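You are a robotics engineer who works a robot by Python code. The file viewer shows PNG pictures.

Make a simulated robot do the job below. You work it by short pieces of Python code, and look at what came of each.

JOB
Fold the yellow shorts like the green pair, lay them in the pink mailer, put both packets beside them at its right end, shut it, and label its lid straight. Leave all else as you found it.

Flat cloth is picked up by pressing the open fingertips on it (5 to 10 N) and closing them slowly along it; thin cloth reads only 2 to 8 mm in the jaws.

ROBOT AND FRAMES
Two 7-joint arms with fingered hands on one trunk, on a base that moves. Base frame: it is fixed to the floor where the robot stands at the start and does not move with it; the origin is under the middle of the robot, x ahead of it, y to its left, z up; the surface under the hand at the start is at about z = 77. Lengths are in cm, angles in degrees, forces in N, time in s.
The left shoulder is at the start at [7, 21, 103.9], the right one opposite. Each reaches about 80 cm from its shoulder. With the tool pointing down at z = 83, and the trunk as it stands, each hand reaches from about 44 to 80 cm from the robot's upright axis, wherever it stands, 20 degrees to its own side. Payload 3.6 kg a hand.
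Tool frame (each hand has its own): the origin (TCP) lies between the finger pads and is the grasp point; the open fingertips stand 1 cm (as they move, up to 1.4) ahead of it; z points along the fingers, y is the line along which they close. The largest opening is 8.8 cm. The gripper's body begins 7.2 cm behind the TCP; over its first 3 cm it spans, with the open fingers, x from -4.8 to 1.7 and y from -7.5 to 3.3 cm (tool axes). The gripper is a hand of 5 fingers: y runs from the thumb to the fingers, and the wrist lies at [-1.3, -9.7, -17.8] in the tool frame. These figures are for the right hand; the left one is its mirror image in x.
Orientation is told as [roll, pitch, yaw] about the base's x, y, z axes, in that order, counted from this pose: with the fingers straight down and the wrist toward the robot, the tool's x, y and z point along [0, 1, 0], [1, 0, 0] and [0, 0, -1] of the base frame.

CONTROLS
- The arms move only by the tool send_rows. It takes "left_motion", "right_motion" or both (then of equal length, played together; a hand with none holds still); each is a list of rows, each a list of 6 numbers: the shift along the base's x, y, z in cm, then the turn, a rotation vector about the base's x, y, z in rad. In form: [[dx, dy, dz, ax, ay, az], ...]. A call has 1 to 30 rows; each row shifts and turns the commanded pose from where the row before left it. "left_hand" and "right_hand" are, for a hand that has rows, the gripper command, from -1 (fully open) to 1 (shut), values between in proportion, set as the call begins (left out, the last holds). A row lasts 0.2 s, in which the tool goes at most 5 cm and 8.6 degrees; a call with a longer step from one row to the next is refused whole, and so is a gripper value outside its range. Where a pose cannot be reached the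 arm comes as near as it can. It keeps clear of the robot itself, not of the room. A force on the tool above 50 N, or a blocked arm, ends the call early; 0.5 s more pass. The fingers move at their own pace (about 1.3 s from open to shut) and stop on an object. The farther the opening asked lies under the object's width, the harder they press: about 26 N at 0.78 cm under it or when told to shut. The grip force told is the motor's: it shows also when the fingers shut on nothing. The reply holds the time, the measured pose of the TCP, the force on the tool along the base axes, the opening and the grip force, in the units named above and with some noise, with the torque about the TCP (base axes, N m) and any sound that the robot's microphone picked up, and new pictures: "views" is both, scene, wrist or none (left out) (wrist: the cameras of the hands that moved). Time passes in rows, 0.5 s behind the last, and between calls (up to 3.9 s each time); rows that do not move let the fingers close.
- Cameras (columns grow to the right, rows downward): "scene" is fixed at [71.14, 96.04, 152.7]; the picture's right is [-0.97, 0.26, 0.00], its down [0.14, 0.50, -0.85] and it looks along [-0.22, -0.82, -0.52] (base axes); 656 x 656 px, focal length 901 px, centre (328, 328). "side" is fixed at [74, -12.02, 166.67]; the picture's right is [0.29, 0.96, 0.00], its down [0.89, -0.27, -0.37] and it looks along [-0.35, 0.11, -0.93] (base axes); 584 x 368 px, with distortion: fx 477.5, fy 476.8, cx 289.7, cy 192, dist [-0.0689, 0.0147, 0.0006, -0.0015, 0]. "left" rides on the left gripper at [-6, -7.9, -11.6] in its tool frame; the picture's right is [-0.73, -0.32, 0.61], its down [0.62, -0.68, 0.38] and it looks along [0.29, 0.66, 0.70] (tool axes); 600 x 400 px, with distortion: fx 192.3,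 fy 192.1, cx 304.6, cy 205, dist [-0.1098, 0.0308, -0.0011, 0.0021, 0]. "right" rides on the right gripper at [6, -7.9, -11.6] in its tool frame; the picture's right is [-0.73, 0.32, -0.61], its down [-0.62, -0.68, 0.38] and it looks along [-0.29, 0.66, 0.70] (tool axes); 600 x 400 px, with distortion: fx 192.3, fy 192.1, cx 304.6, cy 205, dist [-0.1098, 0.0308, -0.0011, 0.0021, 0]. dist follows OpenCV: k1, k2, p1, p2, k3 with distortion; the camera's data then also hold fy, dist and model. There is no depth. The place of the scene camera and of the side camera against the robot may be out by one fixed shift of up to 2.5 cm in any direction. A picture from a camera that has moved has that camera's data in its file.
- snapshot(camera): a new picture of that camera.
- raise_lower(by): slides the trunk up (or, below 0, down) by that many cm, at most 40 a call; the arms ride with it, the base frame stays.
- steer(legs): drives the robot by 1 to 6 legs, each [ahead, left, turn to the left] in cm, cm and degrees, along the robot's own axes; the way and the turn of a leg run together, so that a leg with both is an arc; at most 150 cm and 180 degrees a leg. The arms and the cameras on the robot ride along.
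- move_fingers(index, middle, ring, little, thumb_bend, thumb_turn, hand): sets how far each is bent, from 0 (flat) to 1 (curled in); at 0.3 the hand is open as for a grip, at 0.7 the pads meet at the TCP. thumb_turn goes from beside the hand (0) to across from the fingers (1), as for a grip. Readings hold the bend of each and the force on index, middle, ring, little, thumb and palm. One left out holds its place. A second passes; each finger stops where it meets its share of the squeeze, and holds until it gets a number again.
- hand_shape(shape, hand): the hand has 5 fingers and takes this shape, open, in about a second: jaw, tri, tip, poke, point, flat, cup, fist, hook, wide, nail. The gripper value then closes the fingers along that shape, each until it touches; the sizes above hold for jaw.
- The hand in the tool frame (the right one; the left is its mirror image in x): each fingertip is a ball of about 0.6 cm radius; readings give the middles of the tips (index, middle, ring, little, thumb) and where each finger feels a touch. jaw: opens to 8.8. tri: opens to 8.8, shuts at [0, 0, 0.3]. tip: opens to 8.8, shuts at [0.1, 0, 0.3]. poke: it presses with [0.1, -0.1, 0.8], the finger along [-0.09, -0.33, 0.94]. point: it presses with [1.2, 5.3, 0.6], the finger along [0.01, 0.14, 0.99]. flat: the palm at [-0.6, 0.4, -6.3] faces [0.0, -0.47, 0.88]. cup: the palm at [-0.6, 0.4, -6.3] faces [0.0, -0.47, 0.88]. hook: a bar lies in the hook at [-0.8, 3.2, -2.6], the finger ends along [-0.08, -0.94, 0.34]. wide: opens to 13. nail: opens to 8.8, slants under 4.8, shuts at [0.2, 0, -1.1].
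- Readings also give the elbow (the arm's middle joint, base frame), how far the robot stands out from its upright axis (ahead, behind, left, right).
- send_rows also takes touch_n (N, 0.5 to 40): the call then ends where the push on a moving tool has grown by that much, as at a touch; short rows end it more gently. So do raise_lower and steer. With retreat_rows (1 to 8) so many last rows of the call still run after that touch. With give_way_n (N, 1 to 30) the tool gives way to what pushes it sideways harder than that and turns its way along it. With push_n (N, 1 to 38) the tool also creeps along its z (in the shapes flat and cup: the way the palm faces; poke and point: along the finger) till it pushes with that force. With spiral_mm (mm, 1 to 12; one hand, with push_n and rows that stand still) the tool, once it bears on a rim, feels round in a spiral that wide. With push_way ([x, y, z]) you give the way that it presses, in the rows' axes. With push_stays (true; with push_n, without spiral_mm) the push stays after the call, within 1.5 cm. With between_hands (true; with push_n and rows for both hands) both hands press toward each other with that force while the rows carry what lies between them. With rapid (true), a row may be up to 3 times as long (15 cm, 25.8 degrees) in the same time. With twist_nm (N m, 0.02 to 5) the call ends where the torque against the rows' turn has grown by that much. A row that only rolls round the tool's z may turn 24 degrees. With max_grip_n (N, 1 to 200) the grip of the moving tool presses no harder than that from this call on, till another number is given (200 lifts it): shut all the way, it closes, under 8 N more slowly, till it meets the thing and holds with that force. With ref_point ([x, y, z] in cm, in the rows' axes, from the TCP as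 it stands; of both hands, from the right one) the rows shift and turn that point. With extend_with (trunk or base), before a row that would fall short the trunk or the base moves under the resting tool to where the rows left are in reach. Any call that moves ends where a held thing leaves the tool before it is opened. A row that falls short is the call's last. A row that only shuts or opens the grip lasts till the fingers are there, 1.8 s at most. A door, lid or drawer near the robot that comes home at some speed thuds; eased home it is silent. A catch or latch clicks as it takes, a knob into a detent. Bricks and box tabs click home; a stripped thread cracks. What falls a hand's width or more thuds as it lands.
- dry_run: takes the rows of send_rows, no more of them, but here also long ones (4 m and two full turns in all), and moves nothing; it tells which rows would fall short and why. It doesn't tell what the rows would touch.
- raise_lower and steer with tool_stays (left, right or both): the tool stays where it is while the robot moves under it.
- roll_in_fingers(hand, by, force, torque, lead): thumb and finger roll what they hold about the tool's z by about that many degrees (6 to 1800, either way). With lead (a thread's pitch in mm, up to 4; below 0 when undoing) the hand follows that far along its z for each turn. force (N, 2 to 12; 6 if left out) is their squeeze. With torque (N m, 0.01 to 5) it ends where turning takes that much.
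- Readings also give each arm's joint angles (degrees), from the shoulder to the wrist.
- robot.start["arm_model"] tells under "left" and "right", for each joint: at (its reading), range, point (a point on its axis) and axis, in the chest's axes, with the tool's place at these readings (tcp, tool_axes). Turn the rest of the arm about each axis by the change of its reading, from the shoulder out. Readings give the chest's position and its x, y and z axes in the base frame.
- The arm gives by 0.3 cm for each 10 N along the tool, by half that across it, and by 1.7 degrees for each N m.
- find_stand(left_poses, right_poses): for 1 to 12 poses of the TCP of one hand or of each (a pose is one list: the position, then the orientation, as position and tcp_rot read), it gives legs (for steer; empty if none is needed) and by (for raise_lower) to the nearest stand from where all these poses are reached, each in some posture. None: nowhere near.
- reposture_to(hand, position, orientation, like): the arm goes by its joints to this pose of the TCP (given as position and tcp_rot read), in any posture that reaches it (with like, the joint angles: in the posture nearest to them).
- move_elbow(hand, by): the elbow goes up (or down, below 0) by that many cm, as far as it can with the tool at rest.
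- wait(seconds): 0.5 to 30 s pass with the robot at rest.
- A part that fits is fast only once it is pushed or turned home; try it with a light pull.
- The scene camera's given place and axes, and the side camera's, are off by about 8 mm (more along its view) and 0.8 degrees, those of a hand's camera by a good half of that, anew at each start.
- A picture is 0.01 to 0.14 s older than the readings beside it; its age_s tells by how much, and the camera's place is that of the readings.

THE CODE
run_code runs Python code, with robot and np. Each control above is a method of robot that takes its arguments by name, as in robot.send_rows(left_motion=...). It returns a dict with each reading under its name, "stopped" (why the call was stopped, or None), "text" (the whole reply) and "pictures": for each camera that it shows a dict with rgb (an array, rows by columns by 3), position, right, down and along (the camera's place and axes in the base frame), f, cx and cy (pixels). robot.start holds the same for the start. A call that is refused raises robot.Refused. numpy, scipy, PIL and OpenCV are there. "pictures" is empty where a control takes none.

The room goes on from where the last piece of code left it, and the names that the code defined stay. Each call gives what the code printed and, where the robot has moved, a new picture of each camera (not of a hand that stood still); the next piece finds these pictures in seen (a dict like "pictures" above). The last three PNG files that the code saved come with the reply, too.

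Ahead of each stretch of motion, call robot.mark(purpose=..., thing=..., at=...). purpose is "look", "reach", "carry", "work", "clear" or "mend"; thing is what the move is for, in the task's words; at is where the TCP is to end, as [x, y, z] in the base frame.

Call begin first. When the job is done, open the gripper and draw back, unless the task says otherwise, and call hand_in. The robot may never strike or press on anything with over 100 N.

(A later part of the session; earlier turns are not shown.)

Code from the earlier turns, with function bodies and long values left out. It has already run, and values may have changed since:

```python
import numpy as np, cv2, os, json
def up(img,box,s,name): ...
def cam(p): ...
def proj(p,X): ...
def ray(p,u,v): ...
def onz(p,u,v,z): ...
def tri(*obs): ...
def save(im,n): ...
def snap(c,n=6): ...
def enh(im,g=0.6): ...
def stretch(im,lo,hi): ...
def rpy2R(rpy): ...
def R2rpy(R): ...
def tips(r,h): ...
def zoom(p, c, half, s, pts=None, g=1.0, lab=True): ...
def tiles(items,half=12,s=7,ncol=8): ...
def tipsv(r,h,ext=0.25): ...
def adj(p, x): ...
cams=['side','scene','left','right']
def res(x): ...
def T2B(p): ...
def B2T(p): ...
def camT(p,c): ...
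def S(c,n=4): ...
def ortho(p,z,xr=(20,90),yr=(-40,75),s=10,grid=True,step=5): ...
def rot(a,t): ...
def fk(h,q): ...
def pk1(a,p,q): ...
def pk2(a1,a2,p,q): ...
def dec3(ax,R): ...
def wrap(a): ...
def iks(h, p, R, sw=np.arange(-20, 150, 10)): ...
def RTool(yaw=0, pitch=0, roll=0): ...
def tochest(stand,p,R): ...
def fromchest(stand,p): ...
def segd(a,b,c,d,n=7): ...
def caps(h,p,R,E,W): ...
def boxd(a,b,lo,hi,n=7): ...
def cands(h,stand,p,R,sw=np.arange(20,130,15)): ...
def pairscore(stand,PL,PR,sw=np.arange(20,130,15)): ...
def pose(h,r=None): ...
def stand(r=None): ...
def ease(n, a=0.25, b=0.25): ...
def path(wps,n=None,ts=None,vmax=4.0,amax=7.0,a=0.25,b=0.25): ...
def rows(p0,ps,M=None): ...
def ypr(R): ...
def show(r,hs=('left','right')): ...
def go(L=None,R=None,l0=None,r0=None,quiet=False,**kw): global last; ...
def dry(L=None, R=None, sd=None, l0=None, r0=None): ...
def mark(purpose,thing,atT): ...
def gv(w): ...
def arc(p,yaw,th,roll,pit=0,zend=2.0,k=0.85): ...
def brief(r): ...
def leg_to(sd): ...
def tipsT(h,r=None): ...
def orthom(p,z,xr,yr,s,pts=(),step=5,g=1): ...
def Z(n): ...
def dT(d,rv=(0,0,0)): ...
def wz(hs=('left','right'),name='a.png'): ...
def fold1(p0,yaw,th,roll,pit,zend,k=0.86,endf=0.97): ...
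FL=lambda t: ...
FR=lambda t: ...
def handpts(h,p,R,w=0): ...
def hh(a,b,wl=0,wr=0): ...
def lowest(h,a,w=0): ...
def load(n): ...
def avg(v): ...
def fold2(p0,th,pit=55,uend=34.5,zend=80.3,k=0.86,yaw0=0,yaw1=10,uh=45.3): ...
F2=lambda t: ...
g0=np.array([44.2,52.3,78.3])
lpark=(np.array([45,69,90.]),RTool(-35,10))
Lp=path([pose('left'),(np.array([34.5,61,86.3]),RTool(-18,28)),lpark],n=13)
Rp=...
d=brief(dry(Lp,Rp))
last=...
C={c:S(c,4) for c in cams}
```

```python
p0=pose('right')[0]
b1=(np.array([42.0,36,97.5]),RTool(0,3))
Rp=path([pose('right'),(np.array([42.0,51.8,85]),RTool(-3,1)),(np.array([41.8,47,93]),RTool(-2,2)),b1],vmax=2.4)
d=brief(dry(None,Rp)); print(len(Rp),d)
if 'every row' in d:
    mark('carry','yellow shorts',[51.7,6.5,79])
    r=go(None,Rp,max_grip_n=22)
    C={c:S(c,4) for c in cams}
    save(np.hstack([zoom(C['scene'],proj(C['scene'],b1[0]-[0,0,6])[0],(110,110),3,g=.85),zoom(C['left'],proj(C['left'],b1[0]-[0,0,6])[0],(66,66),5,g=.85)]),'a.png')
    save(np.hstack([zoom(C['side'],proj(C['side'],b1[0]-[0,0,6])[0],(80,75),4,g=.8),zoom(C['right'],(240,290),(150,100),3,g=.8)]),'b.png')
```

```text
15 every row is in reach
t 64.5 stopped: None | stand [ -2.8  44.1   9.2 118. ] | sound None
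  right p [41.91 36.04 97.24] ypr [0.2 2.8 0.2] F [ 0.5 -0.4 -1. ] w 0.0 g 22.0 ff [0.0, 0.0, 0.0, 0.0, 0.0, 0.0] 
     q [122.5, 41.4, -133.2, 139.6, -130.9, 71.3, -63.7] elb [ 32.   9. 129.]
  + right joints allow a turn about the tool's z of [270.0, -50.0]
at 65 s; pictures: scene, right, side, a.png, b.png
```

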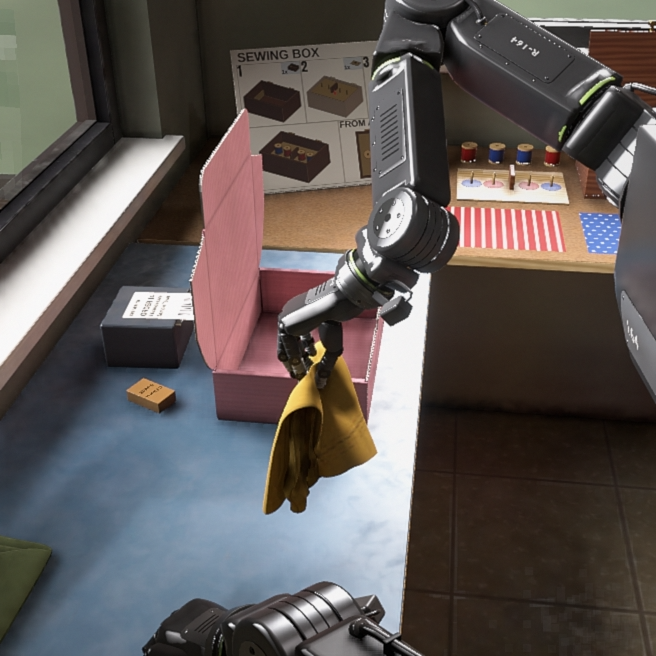

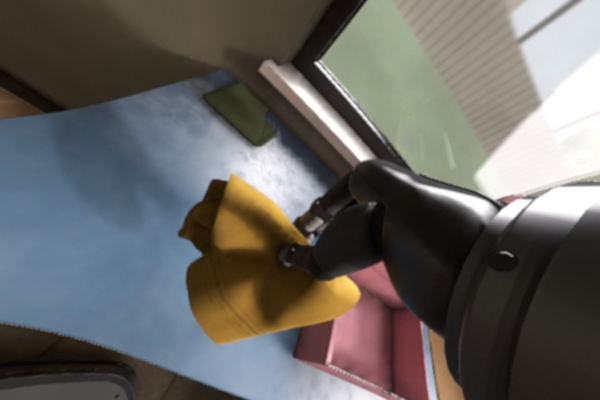

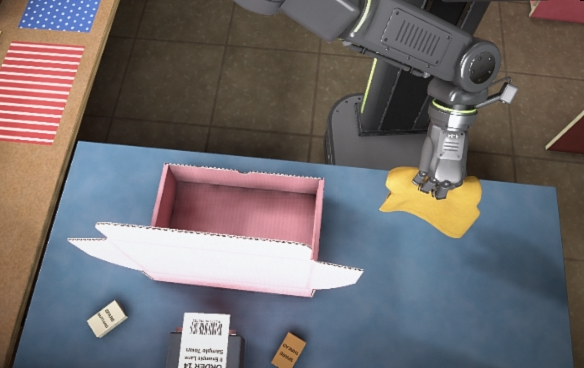

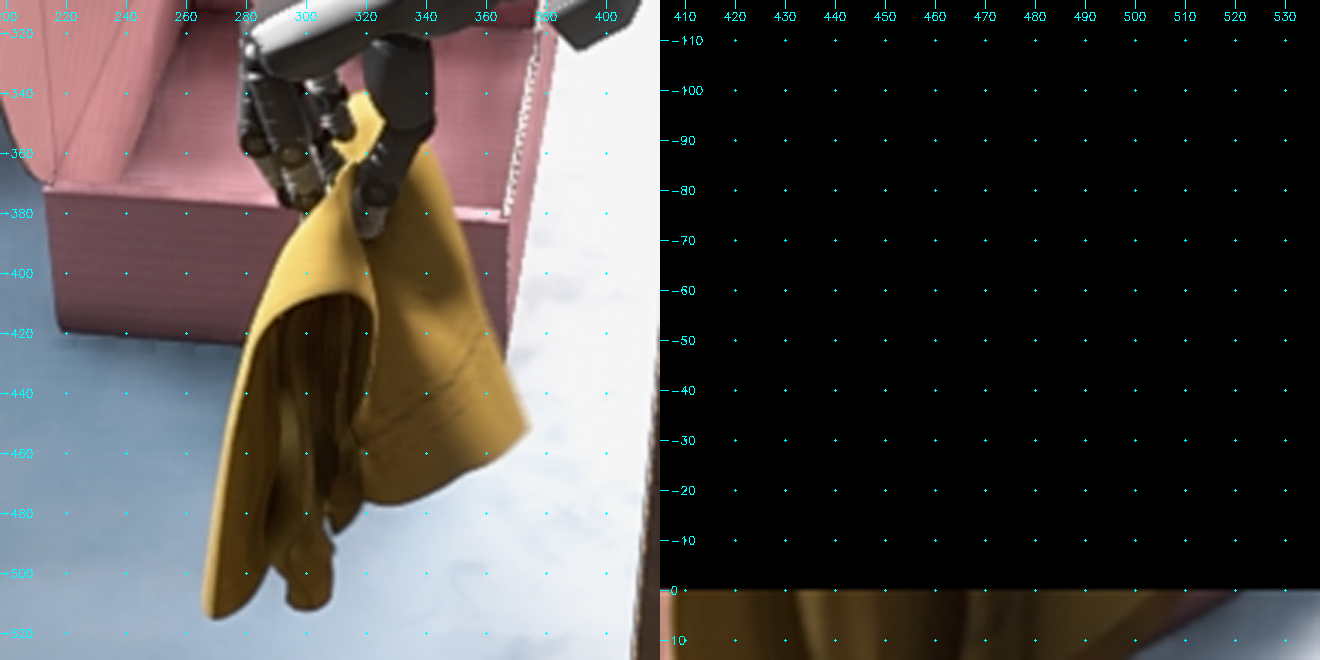

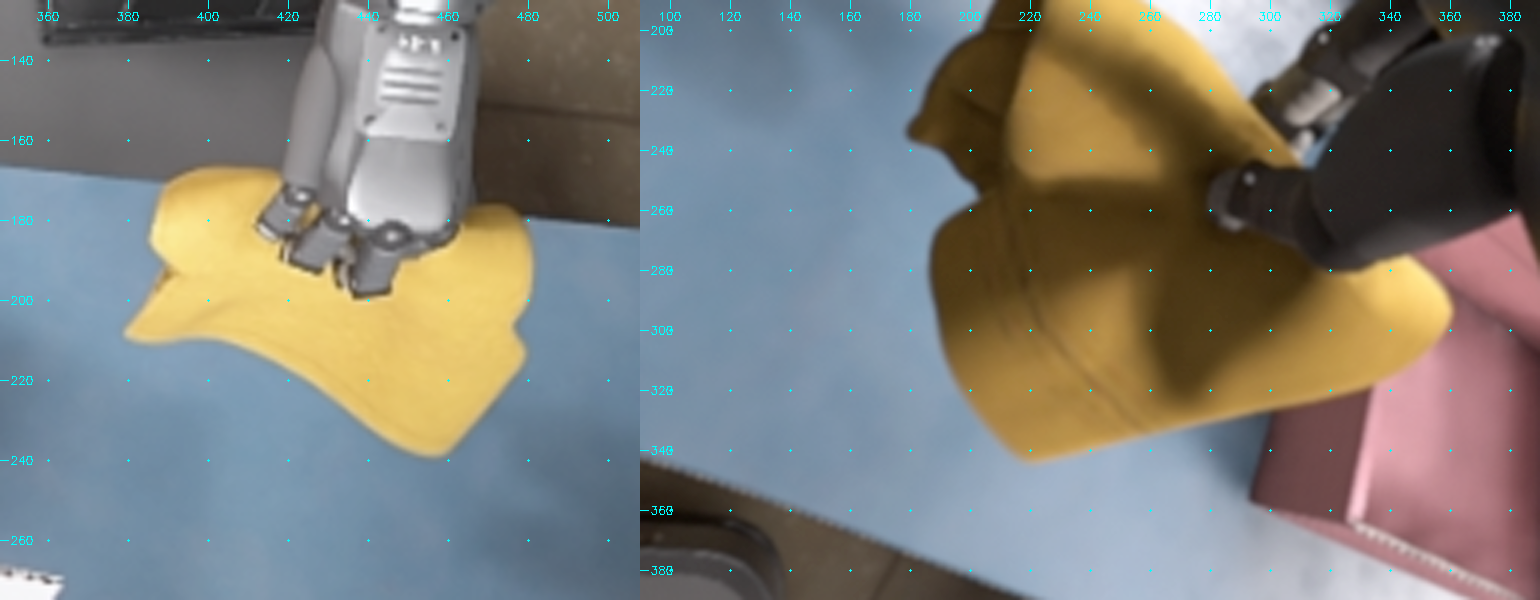

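```python
p=pose('right')[0]
for k,o in {'waistR':[(C['scene'],374,451),(C['right'],221,344)],'legOuter':[(C['scene'],268,515),(C['side'],457,239)],'upLeg':[(C['scene'],303,511),(C['right'],180,234)],'waistL':[(C['scene'],322,477),(C['right'],188,272)],'foldR':[(C['scene'],319,340),(C['right'],360,293)]}.items():
    X,e=tri(*o); print(k,X.round(1),(X-p).round(1),e)
print(onz(C['side'],379,208,88).round(1),onz(C['side'],379,208,92).round(1),onz(C['side'],480,212,95).round(1),onz(C['side'],385,183,97).round(1))
save(zoom(C['left'],(430,60),(150,60),5,g=.8),'a.png')
```

```text
waistR [34.6 33.8 86. ] [ -7.3  -2.2 -11.2] [0.16, 0.16]
legOuter [45.6 43.3 83.6] [  3.7   7.3 -13.6] [0.21, 0.21]
upLeg [41.5 43.5 85. ] [ -0.4   7.4 -12.3] [0.05, 0.05]
waistL [39.1 40.4 87. ] [ -2.8   4.3 -10.2] [0.76, 0.76]
foldR [41.9 27.5 96.5] [ 0.  -8.5 -0.7] [0.01, 0.01]
[43.  28.4 88. ] [44.5 27.8 92. ] [44.7 43.3 95. ] [42.2 27.8 97. ]
at 65 s; pictures: a.png
```

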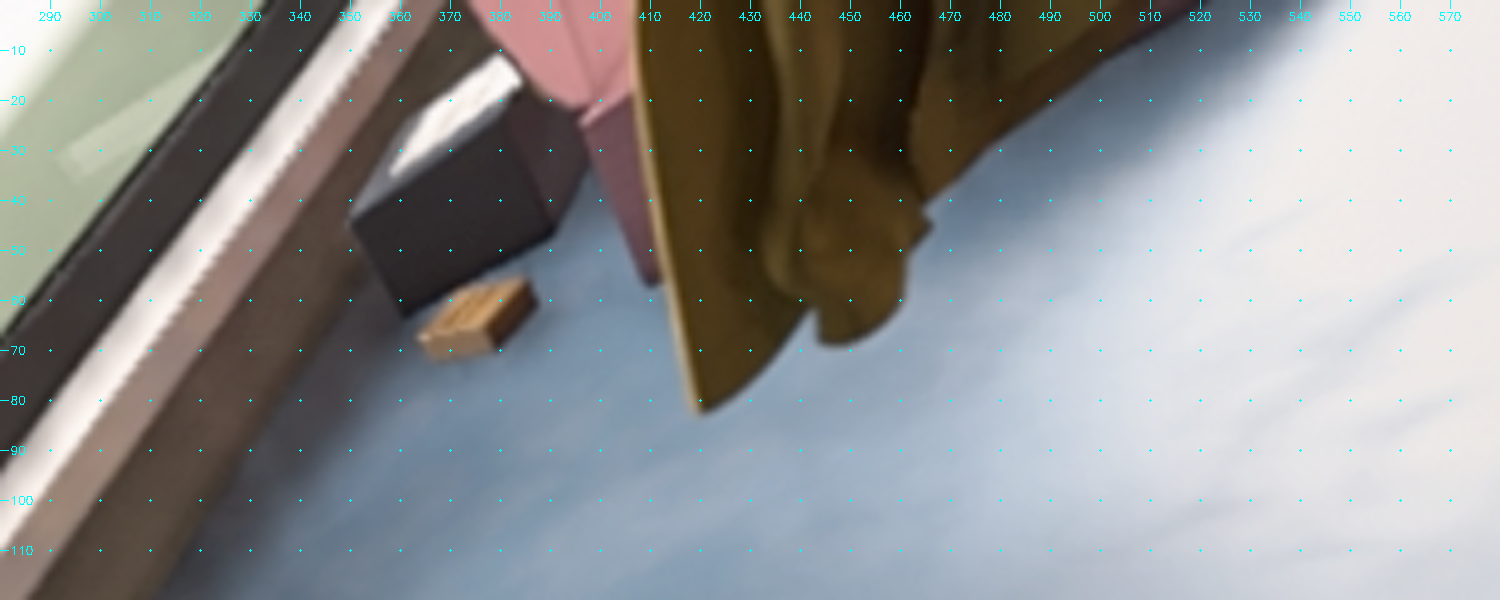

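```python
W=[pose('right'),(np.array([45.5,27,100.2]),RTool(2,0)),(np.array([46.8,14,100.2]),RTool(2,-4)),(np.array([46.8,7.2,97.8]),RTool(2,-8)),(np.array([45.5,6.7,94.2]),RTool(2,-11)),(np.array([43,6.7,92.0]),RTool(2,-12)),(np.array([42.9,6.7,90.6]),RTool(2,-12))]
Rp=path(W,vmax=2.6,b=0.45)
fin=[(np.array([47.5,6.7,86.5]),RTool(2,-5)),(np.array([51.8,6.7,79.3]),RTool(2,10))]
d=brief(dry(None,Rp+fin)); print(len(Rp),d)
if 'every row' in d:
    mark('carry','yellow shorts',[51.8,6.7,79.3])
    r=go(None,Rp)
    C={c:S(c,4) for c in cams}
    save(zoom(C['scene'],(305,340),(100,90),5,g=.85),'a.png')
    save(np.hstack([zoom(C['side'],(265,205),(75,55),5,g=.8),zoom(C['right'],(270,270),(130,110),3,g=.8)[:550]]),'b.png')
```

```text
23 right hand would fall short: row 25 (row 25: joint 5 at its end (1 is at the shoulder); short by 0.8 cm and 1.0 degrees; another posture of the arm reaches the last pose; with extend_with the robot looks for a place from which the rows are in reach)
at 67 s; pictures: scene, side
```

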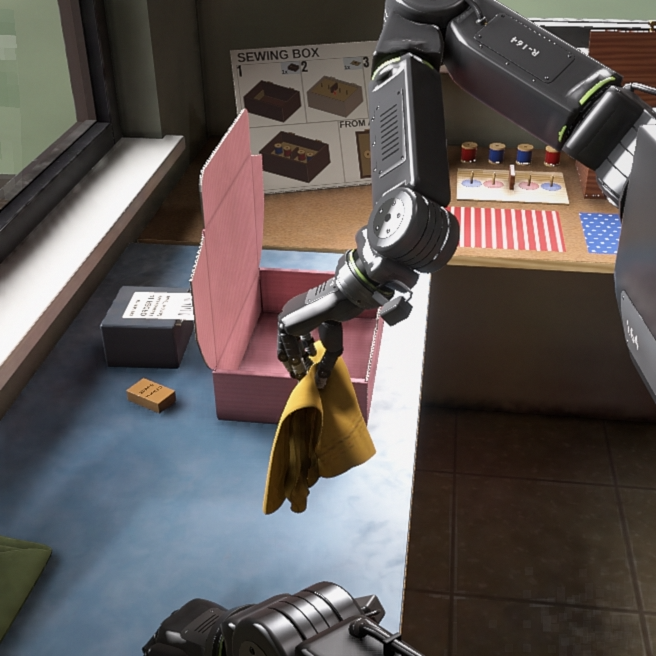

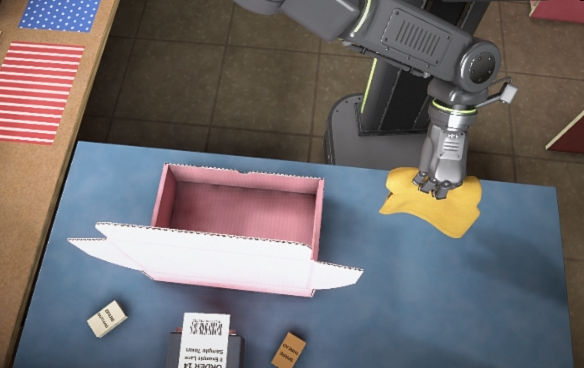

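```python
for y,pt,ro in [(2,10,0),(2,4,0),(0,6,0),(2,0,0),(2,8,-6),(2,8,6),(5,8,0),(-2,10,0)]:
    fin=path([Rp[-1],(np.array([47.5,6.7,86.5]),RTool(y,-5,ro/2)),(np.array([51.8,6.7,79.3]),RTool(y,pt,ro))],n=6)
    print(y,pt,ro,brief(dry(None,Rp+fin))[:150])
```

```text
2 10 0 every row is in reach
2 4 0 every row is in reach
0 6 0 every row is in reach
2 0 0 every row is in reach
2 8 -6 every row is in reach
2 8 6 every row is in reach
5 8 0 every row is in reach
-2 10 0 right hand would fall short: row 29 (row 29: joint 5 at its end (1 is at the shoulder); short by 0.9 cm and 2.0 degrees; another posture of the arm re
at 67 s; pictures: scene, side
```

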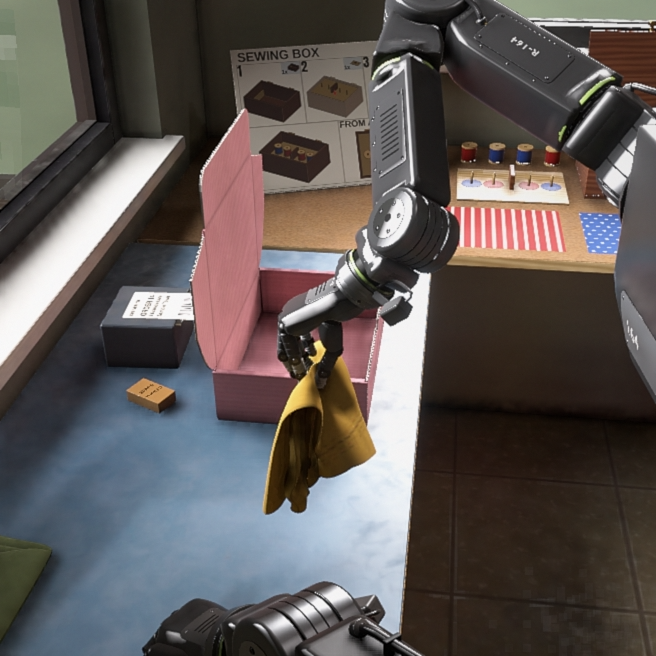

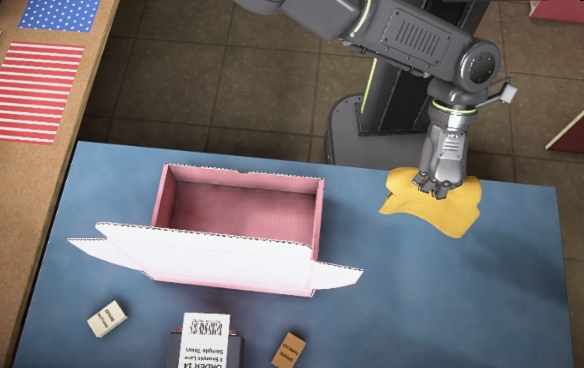

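```python
mark('carry','yellow shorts',[51.8,6.7,79.3])
r=go(None,Rp)
C={c:S(c,4) for c in cams}
save(zoom(C['scene'],(305,340),(100,90),5,g=.85),'a.png')
save(np.hstack([zoom(C['side'],(265,205),(75,55),6,g=.8),zoom(C['right'],(270,270),(130,110),3,g=.8)]),'b.png')
```

```text
t 72.3 stopped: None | stand [ -2.8  44.    9.2 118. ] | sound None
  right p [42.82  6.74 90.41] ypr [  1.8 -11.8   0.1] F [ 0.   0.7 -0.8] w 0.0 g 22.0 ff [0.0, 0.0, 0.0, 0.0, 0.0, 0.0] 
     q [110.1, 98.7, -123.4, 117.2, -112.6, 57.5, -147.3] elb [ 10.  -6. 116.]
  + right joints allow a turn about the tool's z of [40.0, -10.0]
at 72 s; pictures: scene, right, side, a.png, b.png
```

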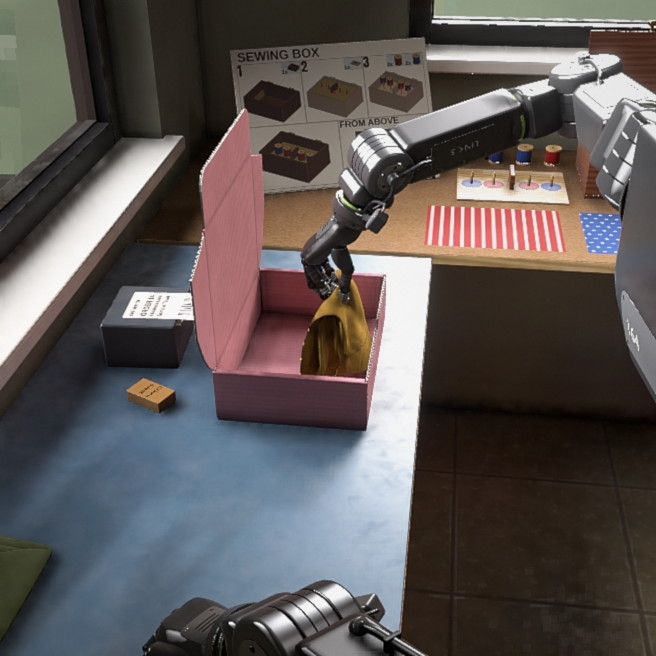

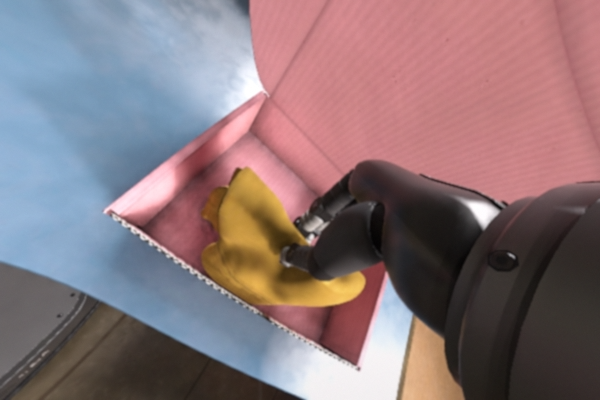

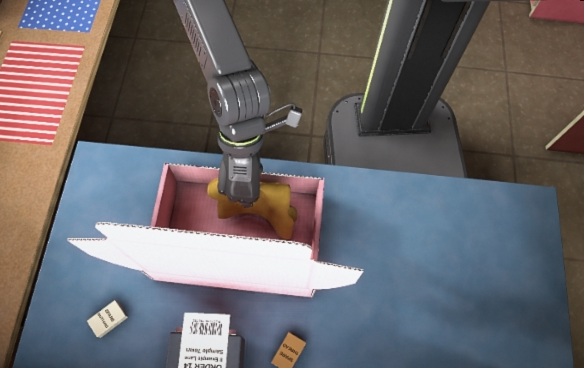

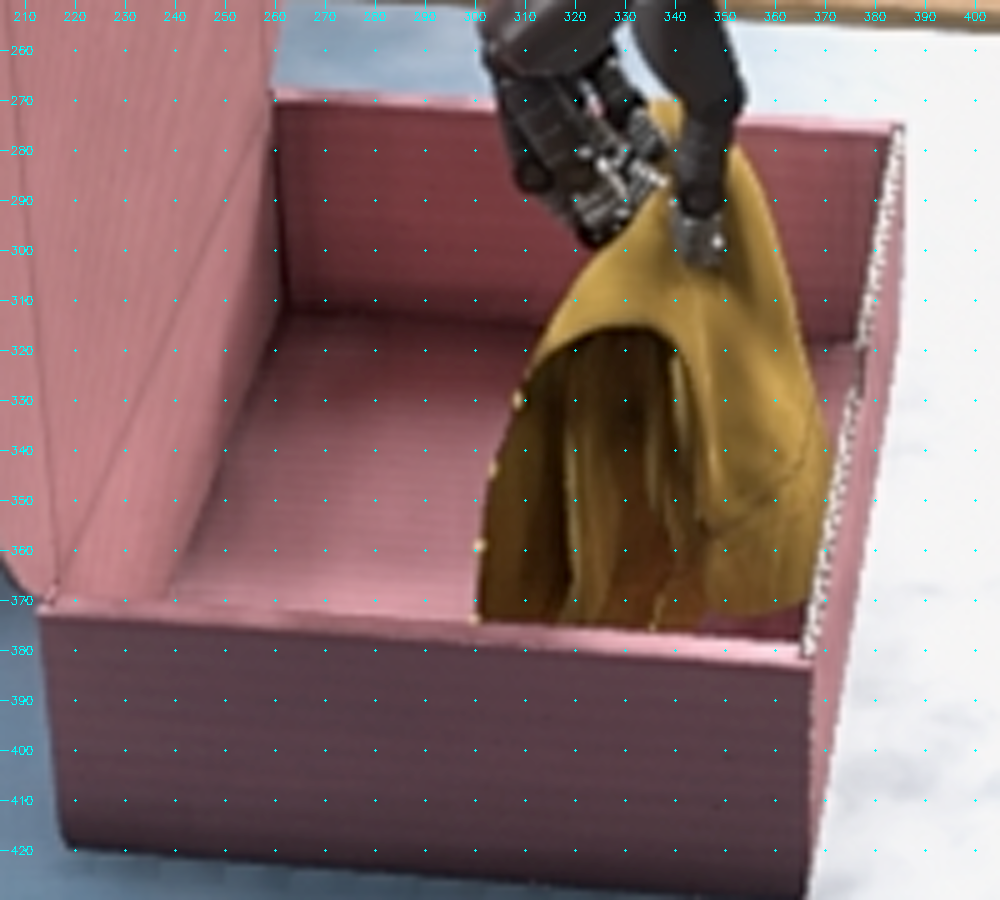

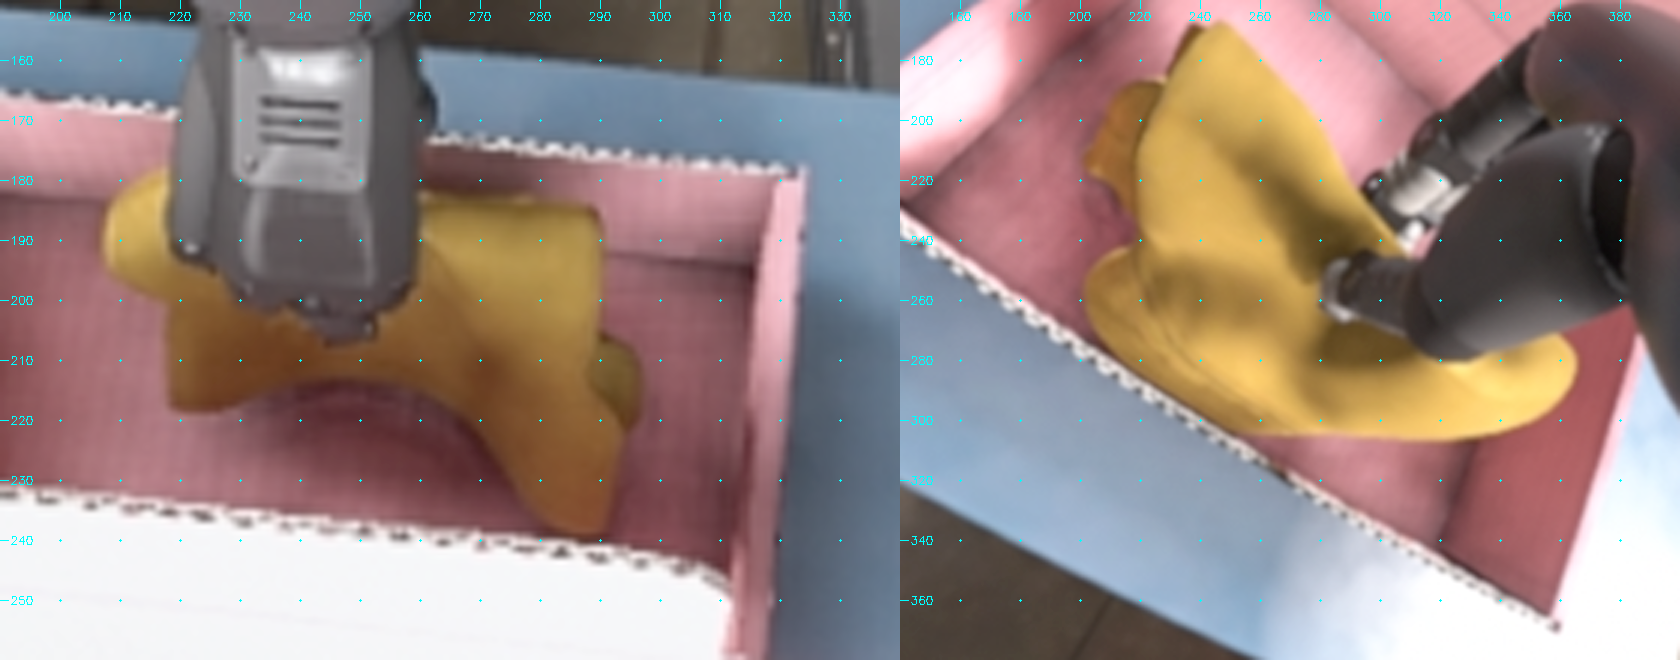

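```python
for z in (77.3,78.5,80,82):
    print(z,[onz(C['side'],u,v,z).round(1)[:2].tolist() for u,v in [(290,239),(270,220),(248,213),(221,218),(296,215)]])
print(tri((C['side'],296,215),(C['right'],202,212)))
print(tri((C['side'],290,239),(C['right'],238,168)))
save(ortho(C['side'],77.3,(32,60),(-14,22),30),'a.png')
```

```text
77.3 [[47.0, 13.5], [43.6, 9.2], [42.6, 4.8], [44.2, -0.3], [42.1, 14.1]]
78.5 [[47.4, 13.5], [44.0, 9.3], [43.0, 4.9], [44.6, -0.1], [42.5, 14.1]]
80 [[47.8, 13.5], [44.5, 9.4], [43.5, 5.1], [45.1, 0.2], [43.0, 14.2]]
82 [[48.4, 13.6], [45.2, 9.6], [44.2, 5.4], [45.7, 0.6], [43.7, 14.2]]
(array([42.64082675, 14.07020411, 78.89734894]), [0.08, 0.08])
(array([48.39666251, 13.90602198, 82.28018926]), [0.32, 0.32])
at 72 s; pictures: a.png
```

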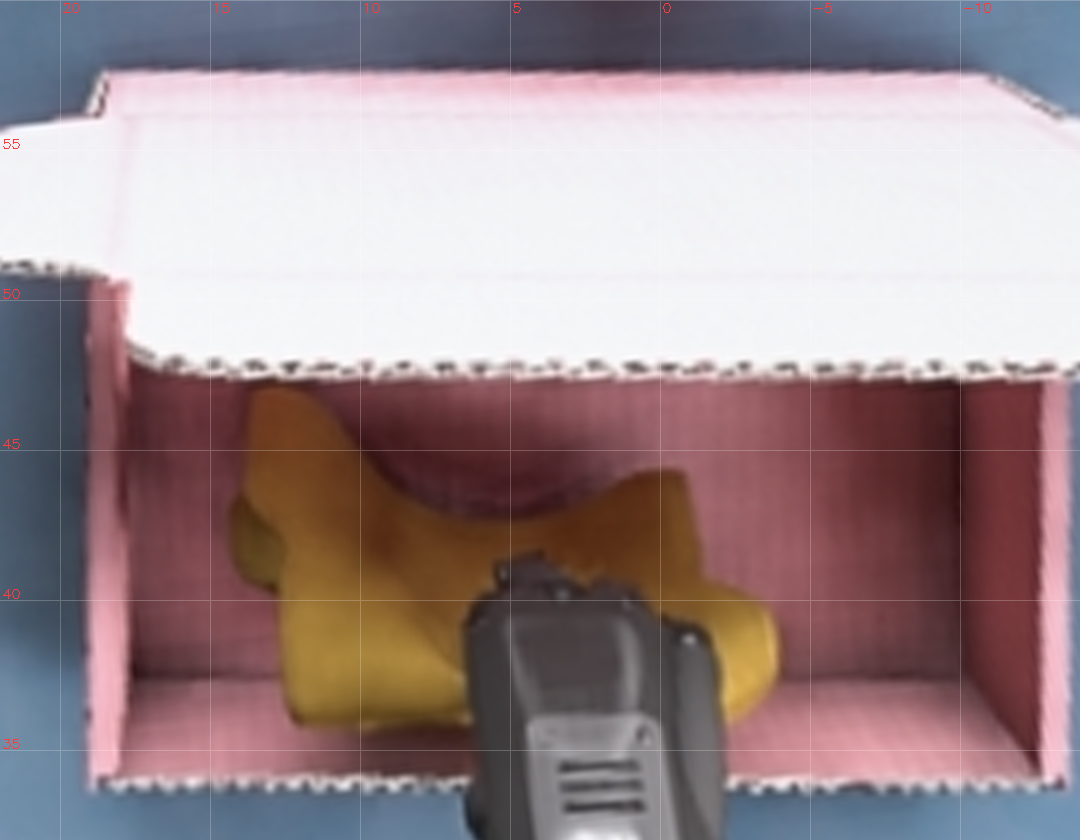

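```python
W=[pose('right'),(np.array([45.8,6.8,88.8]),RTool(2,-13)),(np.array([49.3,6.8,85.6]),RTool(2,-8)),(np.array([51.4,6.8,82]),RTool(2,1)),(np.array([51.9,6.8,79.5]),RTool(2,7))]
Rp=path(W,vmax=1.7)
d=brief(dry(None,Rp)); print(len(Rp),d,[round(float((handpts('right',*b)[0][:,0]+handpts('right',*b)[1]).max()),1) for b in Rp])
if 'every row' in d:
    mark('carry','yellow shorts',W[-1][0])
    r=go(None,Rp)
    C={c:S(c,4) for c in cams}
    save(zoom(C['scene'],(300,340),(100,80),5,g=.85),'a.png')
    save(np.hstack([ortho(C['side'],78,(32,60),(-14,22),22),ortho(C['right'],78,(32,60),(-14,22),22)]),'b.png')
```

```text
11 every row is in reach [48.1, 49.1, 50.6, 51.9, 52.9, 53.9, 54.7, 55.2, 55.3, 55.3, 55.3]
t 75.1 stopped: None | stand [ -2.8  44.    9.2 118. ] | sound None
  right p [51.96  6.77 79.74] ypr [ 2.2  6.9 -0. ] F [-0.2 -1.9  2.5] w 0.0 g 22.0 ff [0.0, 0.1, 0.1, 0.0, 0.0, 0.0] 
     q [80.9, 79.4, -121.5, 97.3, -162.1, 21.7, -96.6] elb [ 19.  -4. 115.]
  + right joints allow a turn about the tool's z of [170.0, -20.0]
at 75 s; pictures: scene, right, side, a.png, b.png
```

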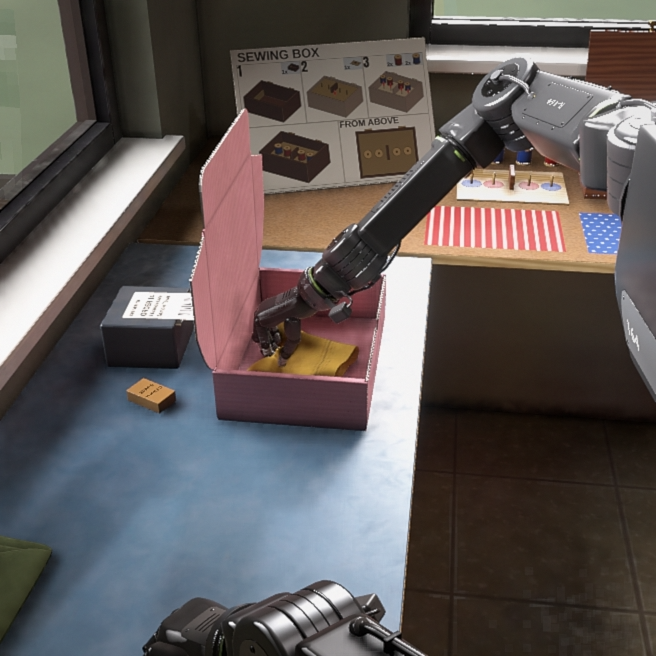

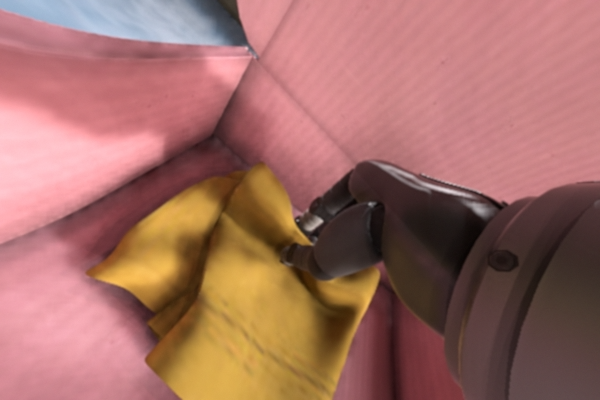

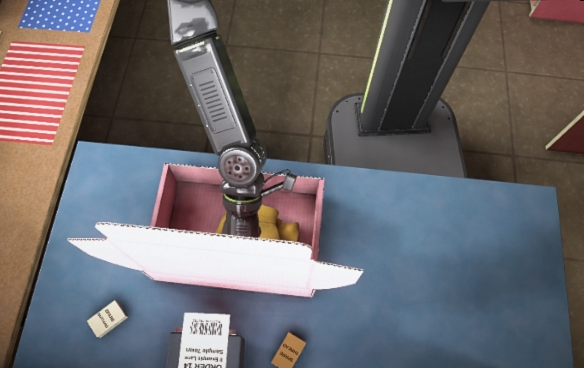

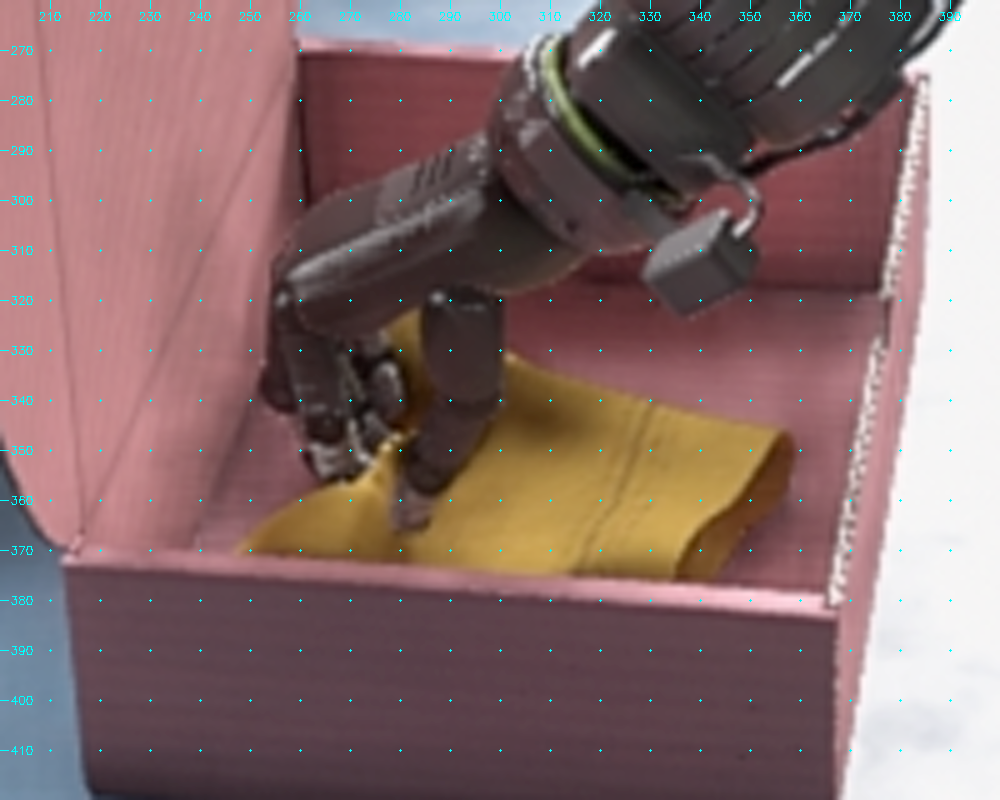

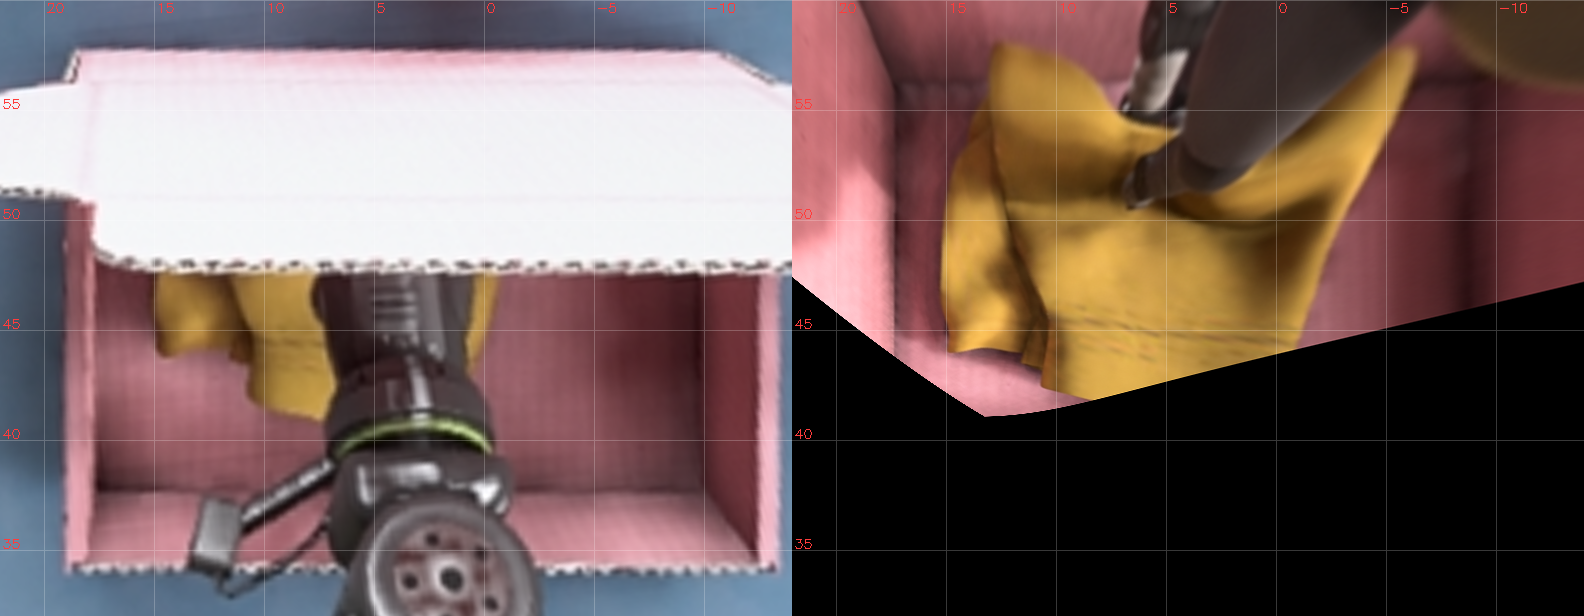

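```python
C={c:S(c,8) for c in cams}
save(zoom(C['right'],(190,260),(115,110),5,g=.75),'a.png')
save(zoom(C['side'],(275,222),(40,26),14,g=.7),'b.png')
```

```text
at 75 s; pictures: a.png, b.png
```

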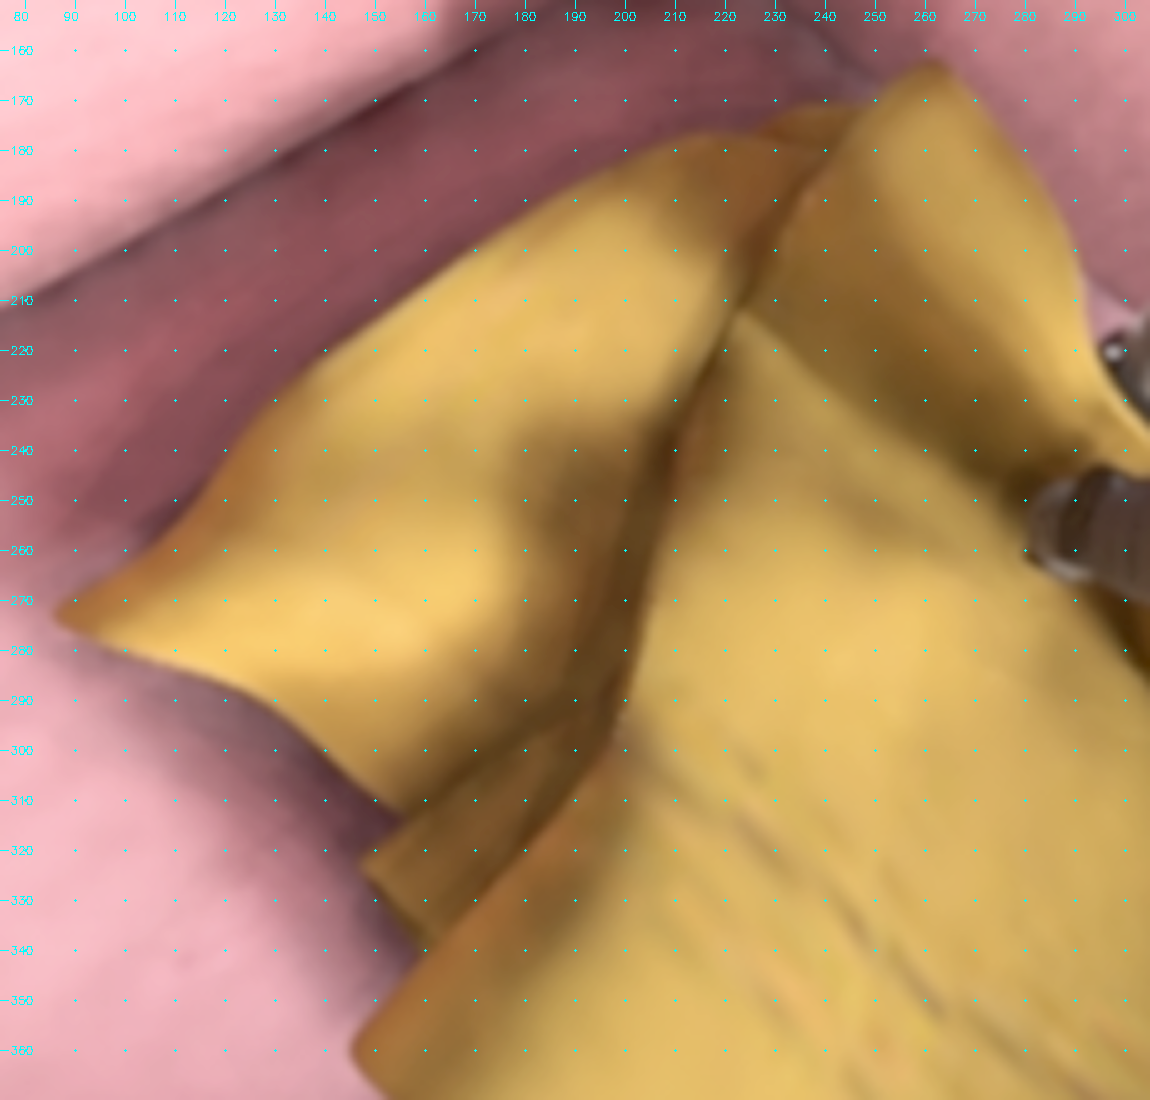

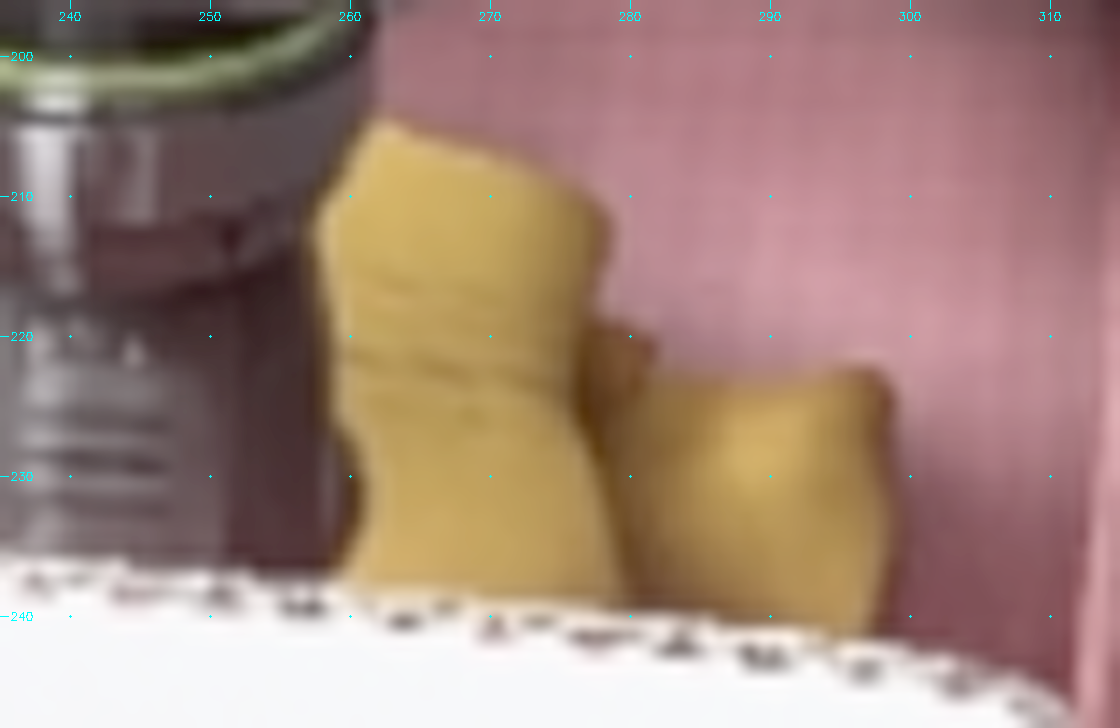

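```python
for pt,yy in [(0,2),(-8,2),(8,2),(0,-10),(0,12)]:
    W1=[pose('right'),(np.array([49.5,6.9,86]),RTool(2,2)),(np.array([44,7,96]),RTool(yy/2,pt/2)),(np.array([38,7,99.5]),RTool(yy,pt)),(np.array([32,7,98.2]),RTool(yy,pt)),(np.array([31.3,7,93.5]),RTool(yy,pt))]
    P1=path(W1,vmax=3.2)
    W2=[W1[-1],(np.array([36.5,7,91.2]),RTool(yy,pt)),(np.array([42,7,88.3]),RTool(yy/2,-5)),(np.array([46.5,7,84.3]),RTool(2,-5)),(np.array([50,7,81.3]),RTool(2,2)),(np.array([52,7,79.9]),RTool(2,6))]
    P2=path(W2,n=30-len(P1))
    print(pt,yy,len(P1),brief(dry(None,P1+P2))[:200])
```

```text
0 2 16 every row is in reach
-8 2 16 every row is in reach
8 2 16 right hand would fall short: row 12, 13 (row 12: joint 4 at its end (1 is at the shoulder); short by 0.5 cm and 0.0 degrees; another posture of the arm reaches the last pose; with extend_with the robo
0 -10 16 right hand would fall short: row 12, 13 (row 12: joint 4 at its end (1 is at the shoulder); short by 0.9 cm and 0.0 degrees; another posture of the arm reaches the last pose; with extend_with the robo
0 12 16 every row is in reach
at 75 s; pictures: scene, side
```

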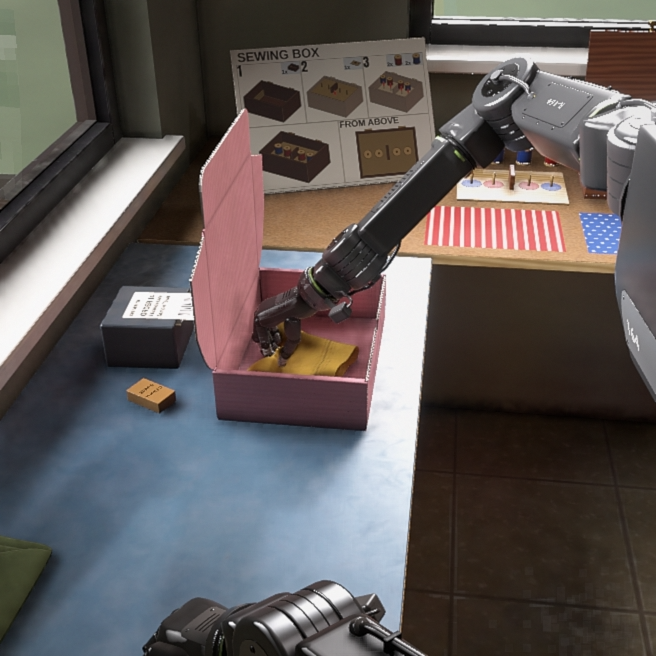

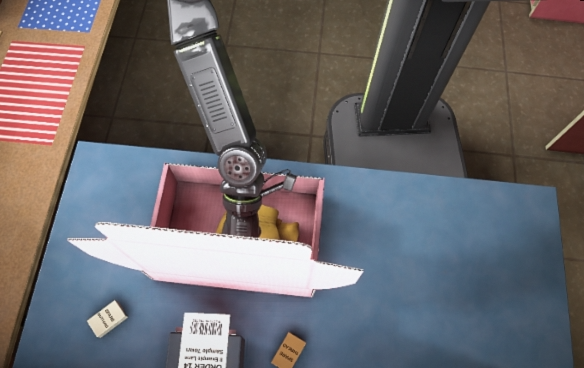

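```python
yy,pt=6,-8
W1=[pose('right'),(np.array([49.8,6.9,86]),RTool(2,2)),(np.array([46,7,96.5]),RTool(4,-4)),(np.array([39,7,99.8]),RTool(yy,pt)),(np.array([32.5,7,98.6]),RTool(yy,pt)),(np.array([31.8,7,93.8]),RTool(yy,pt))]
P1=path(W1,vmax=2.8)
d=brief(dry(None,P1)); print(len(P1),d)
if 'every row' in d:
    mark('mend','yellow shorts',W1[-1][0])
    r=go(None,P1)
    C={c:S(c,4) for c in cams}
    save(zoom(C['scene'],(385,350),(90,90),5,g=.85),'a.png')
    save(np.hstack([zoom(C['side'],(255,160),(75,55),6,g=.8),zoom(C['right'],(270,270),(130,110),3,g=.8)]),'b.png')
```

```text
19 every row is in reach
t 79.3 stopped: None | stand [ -3.   44.1   9.2 118.3] | sound None
  right p [31.72  7.2  93.77] ypr [ 5.5 -8.  -0.4] F [ 1.3 -0.7 -0.5] w 0.0 g 22.0 ff [0.0, 0.1, 0.0, 0.0, 0.1, 0.0] 
     q [96.1, 123.5, -106.4, 139.2, -112.6, 58.3, -156.1] elb [ -3.  -5. 116.]
  + right joints allow a turn about the tool's z of [20.0, -10.0]
at 80 s; pictures: scene, right, side, a.png, b.png
```

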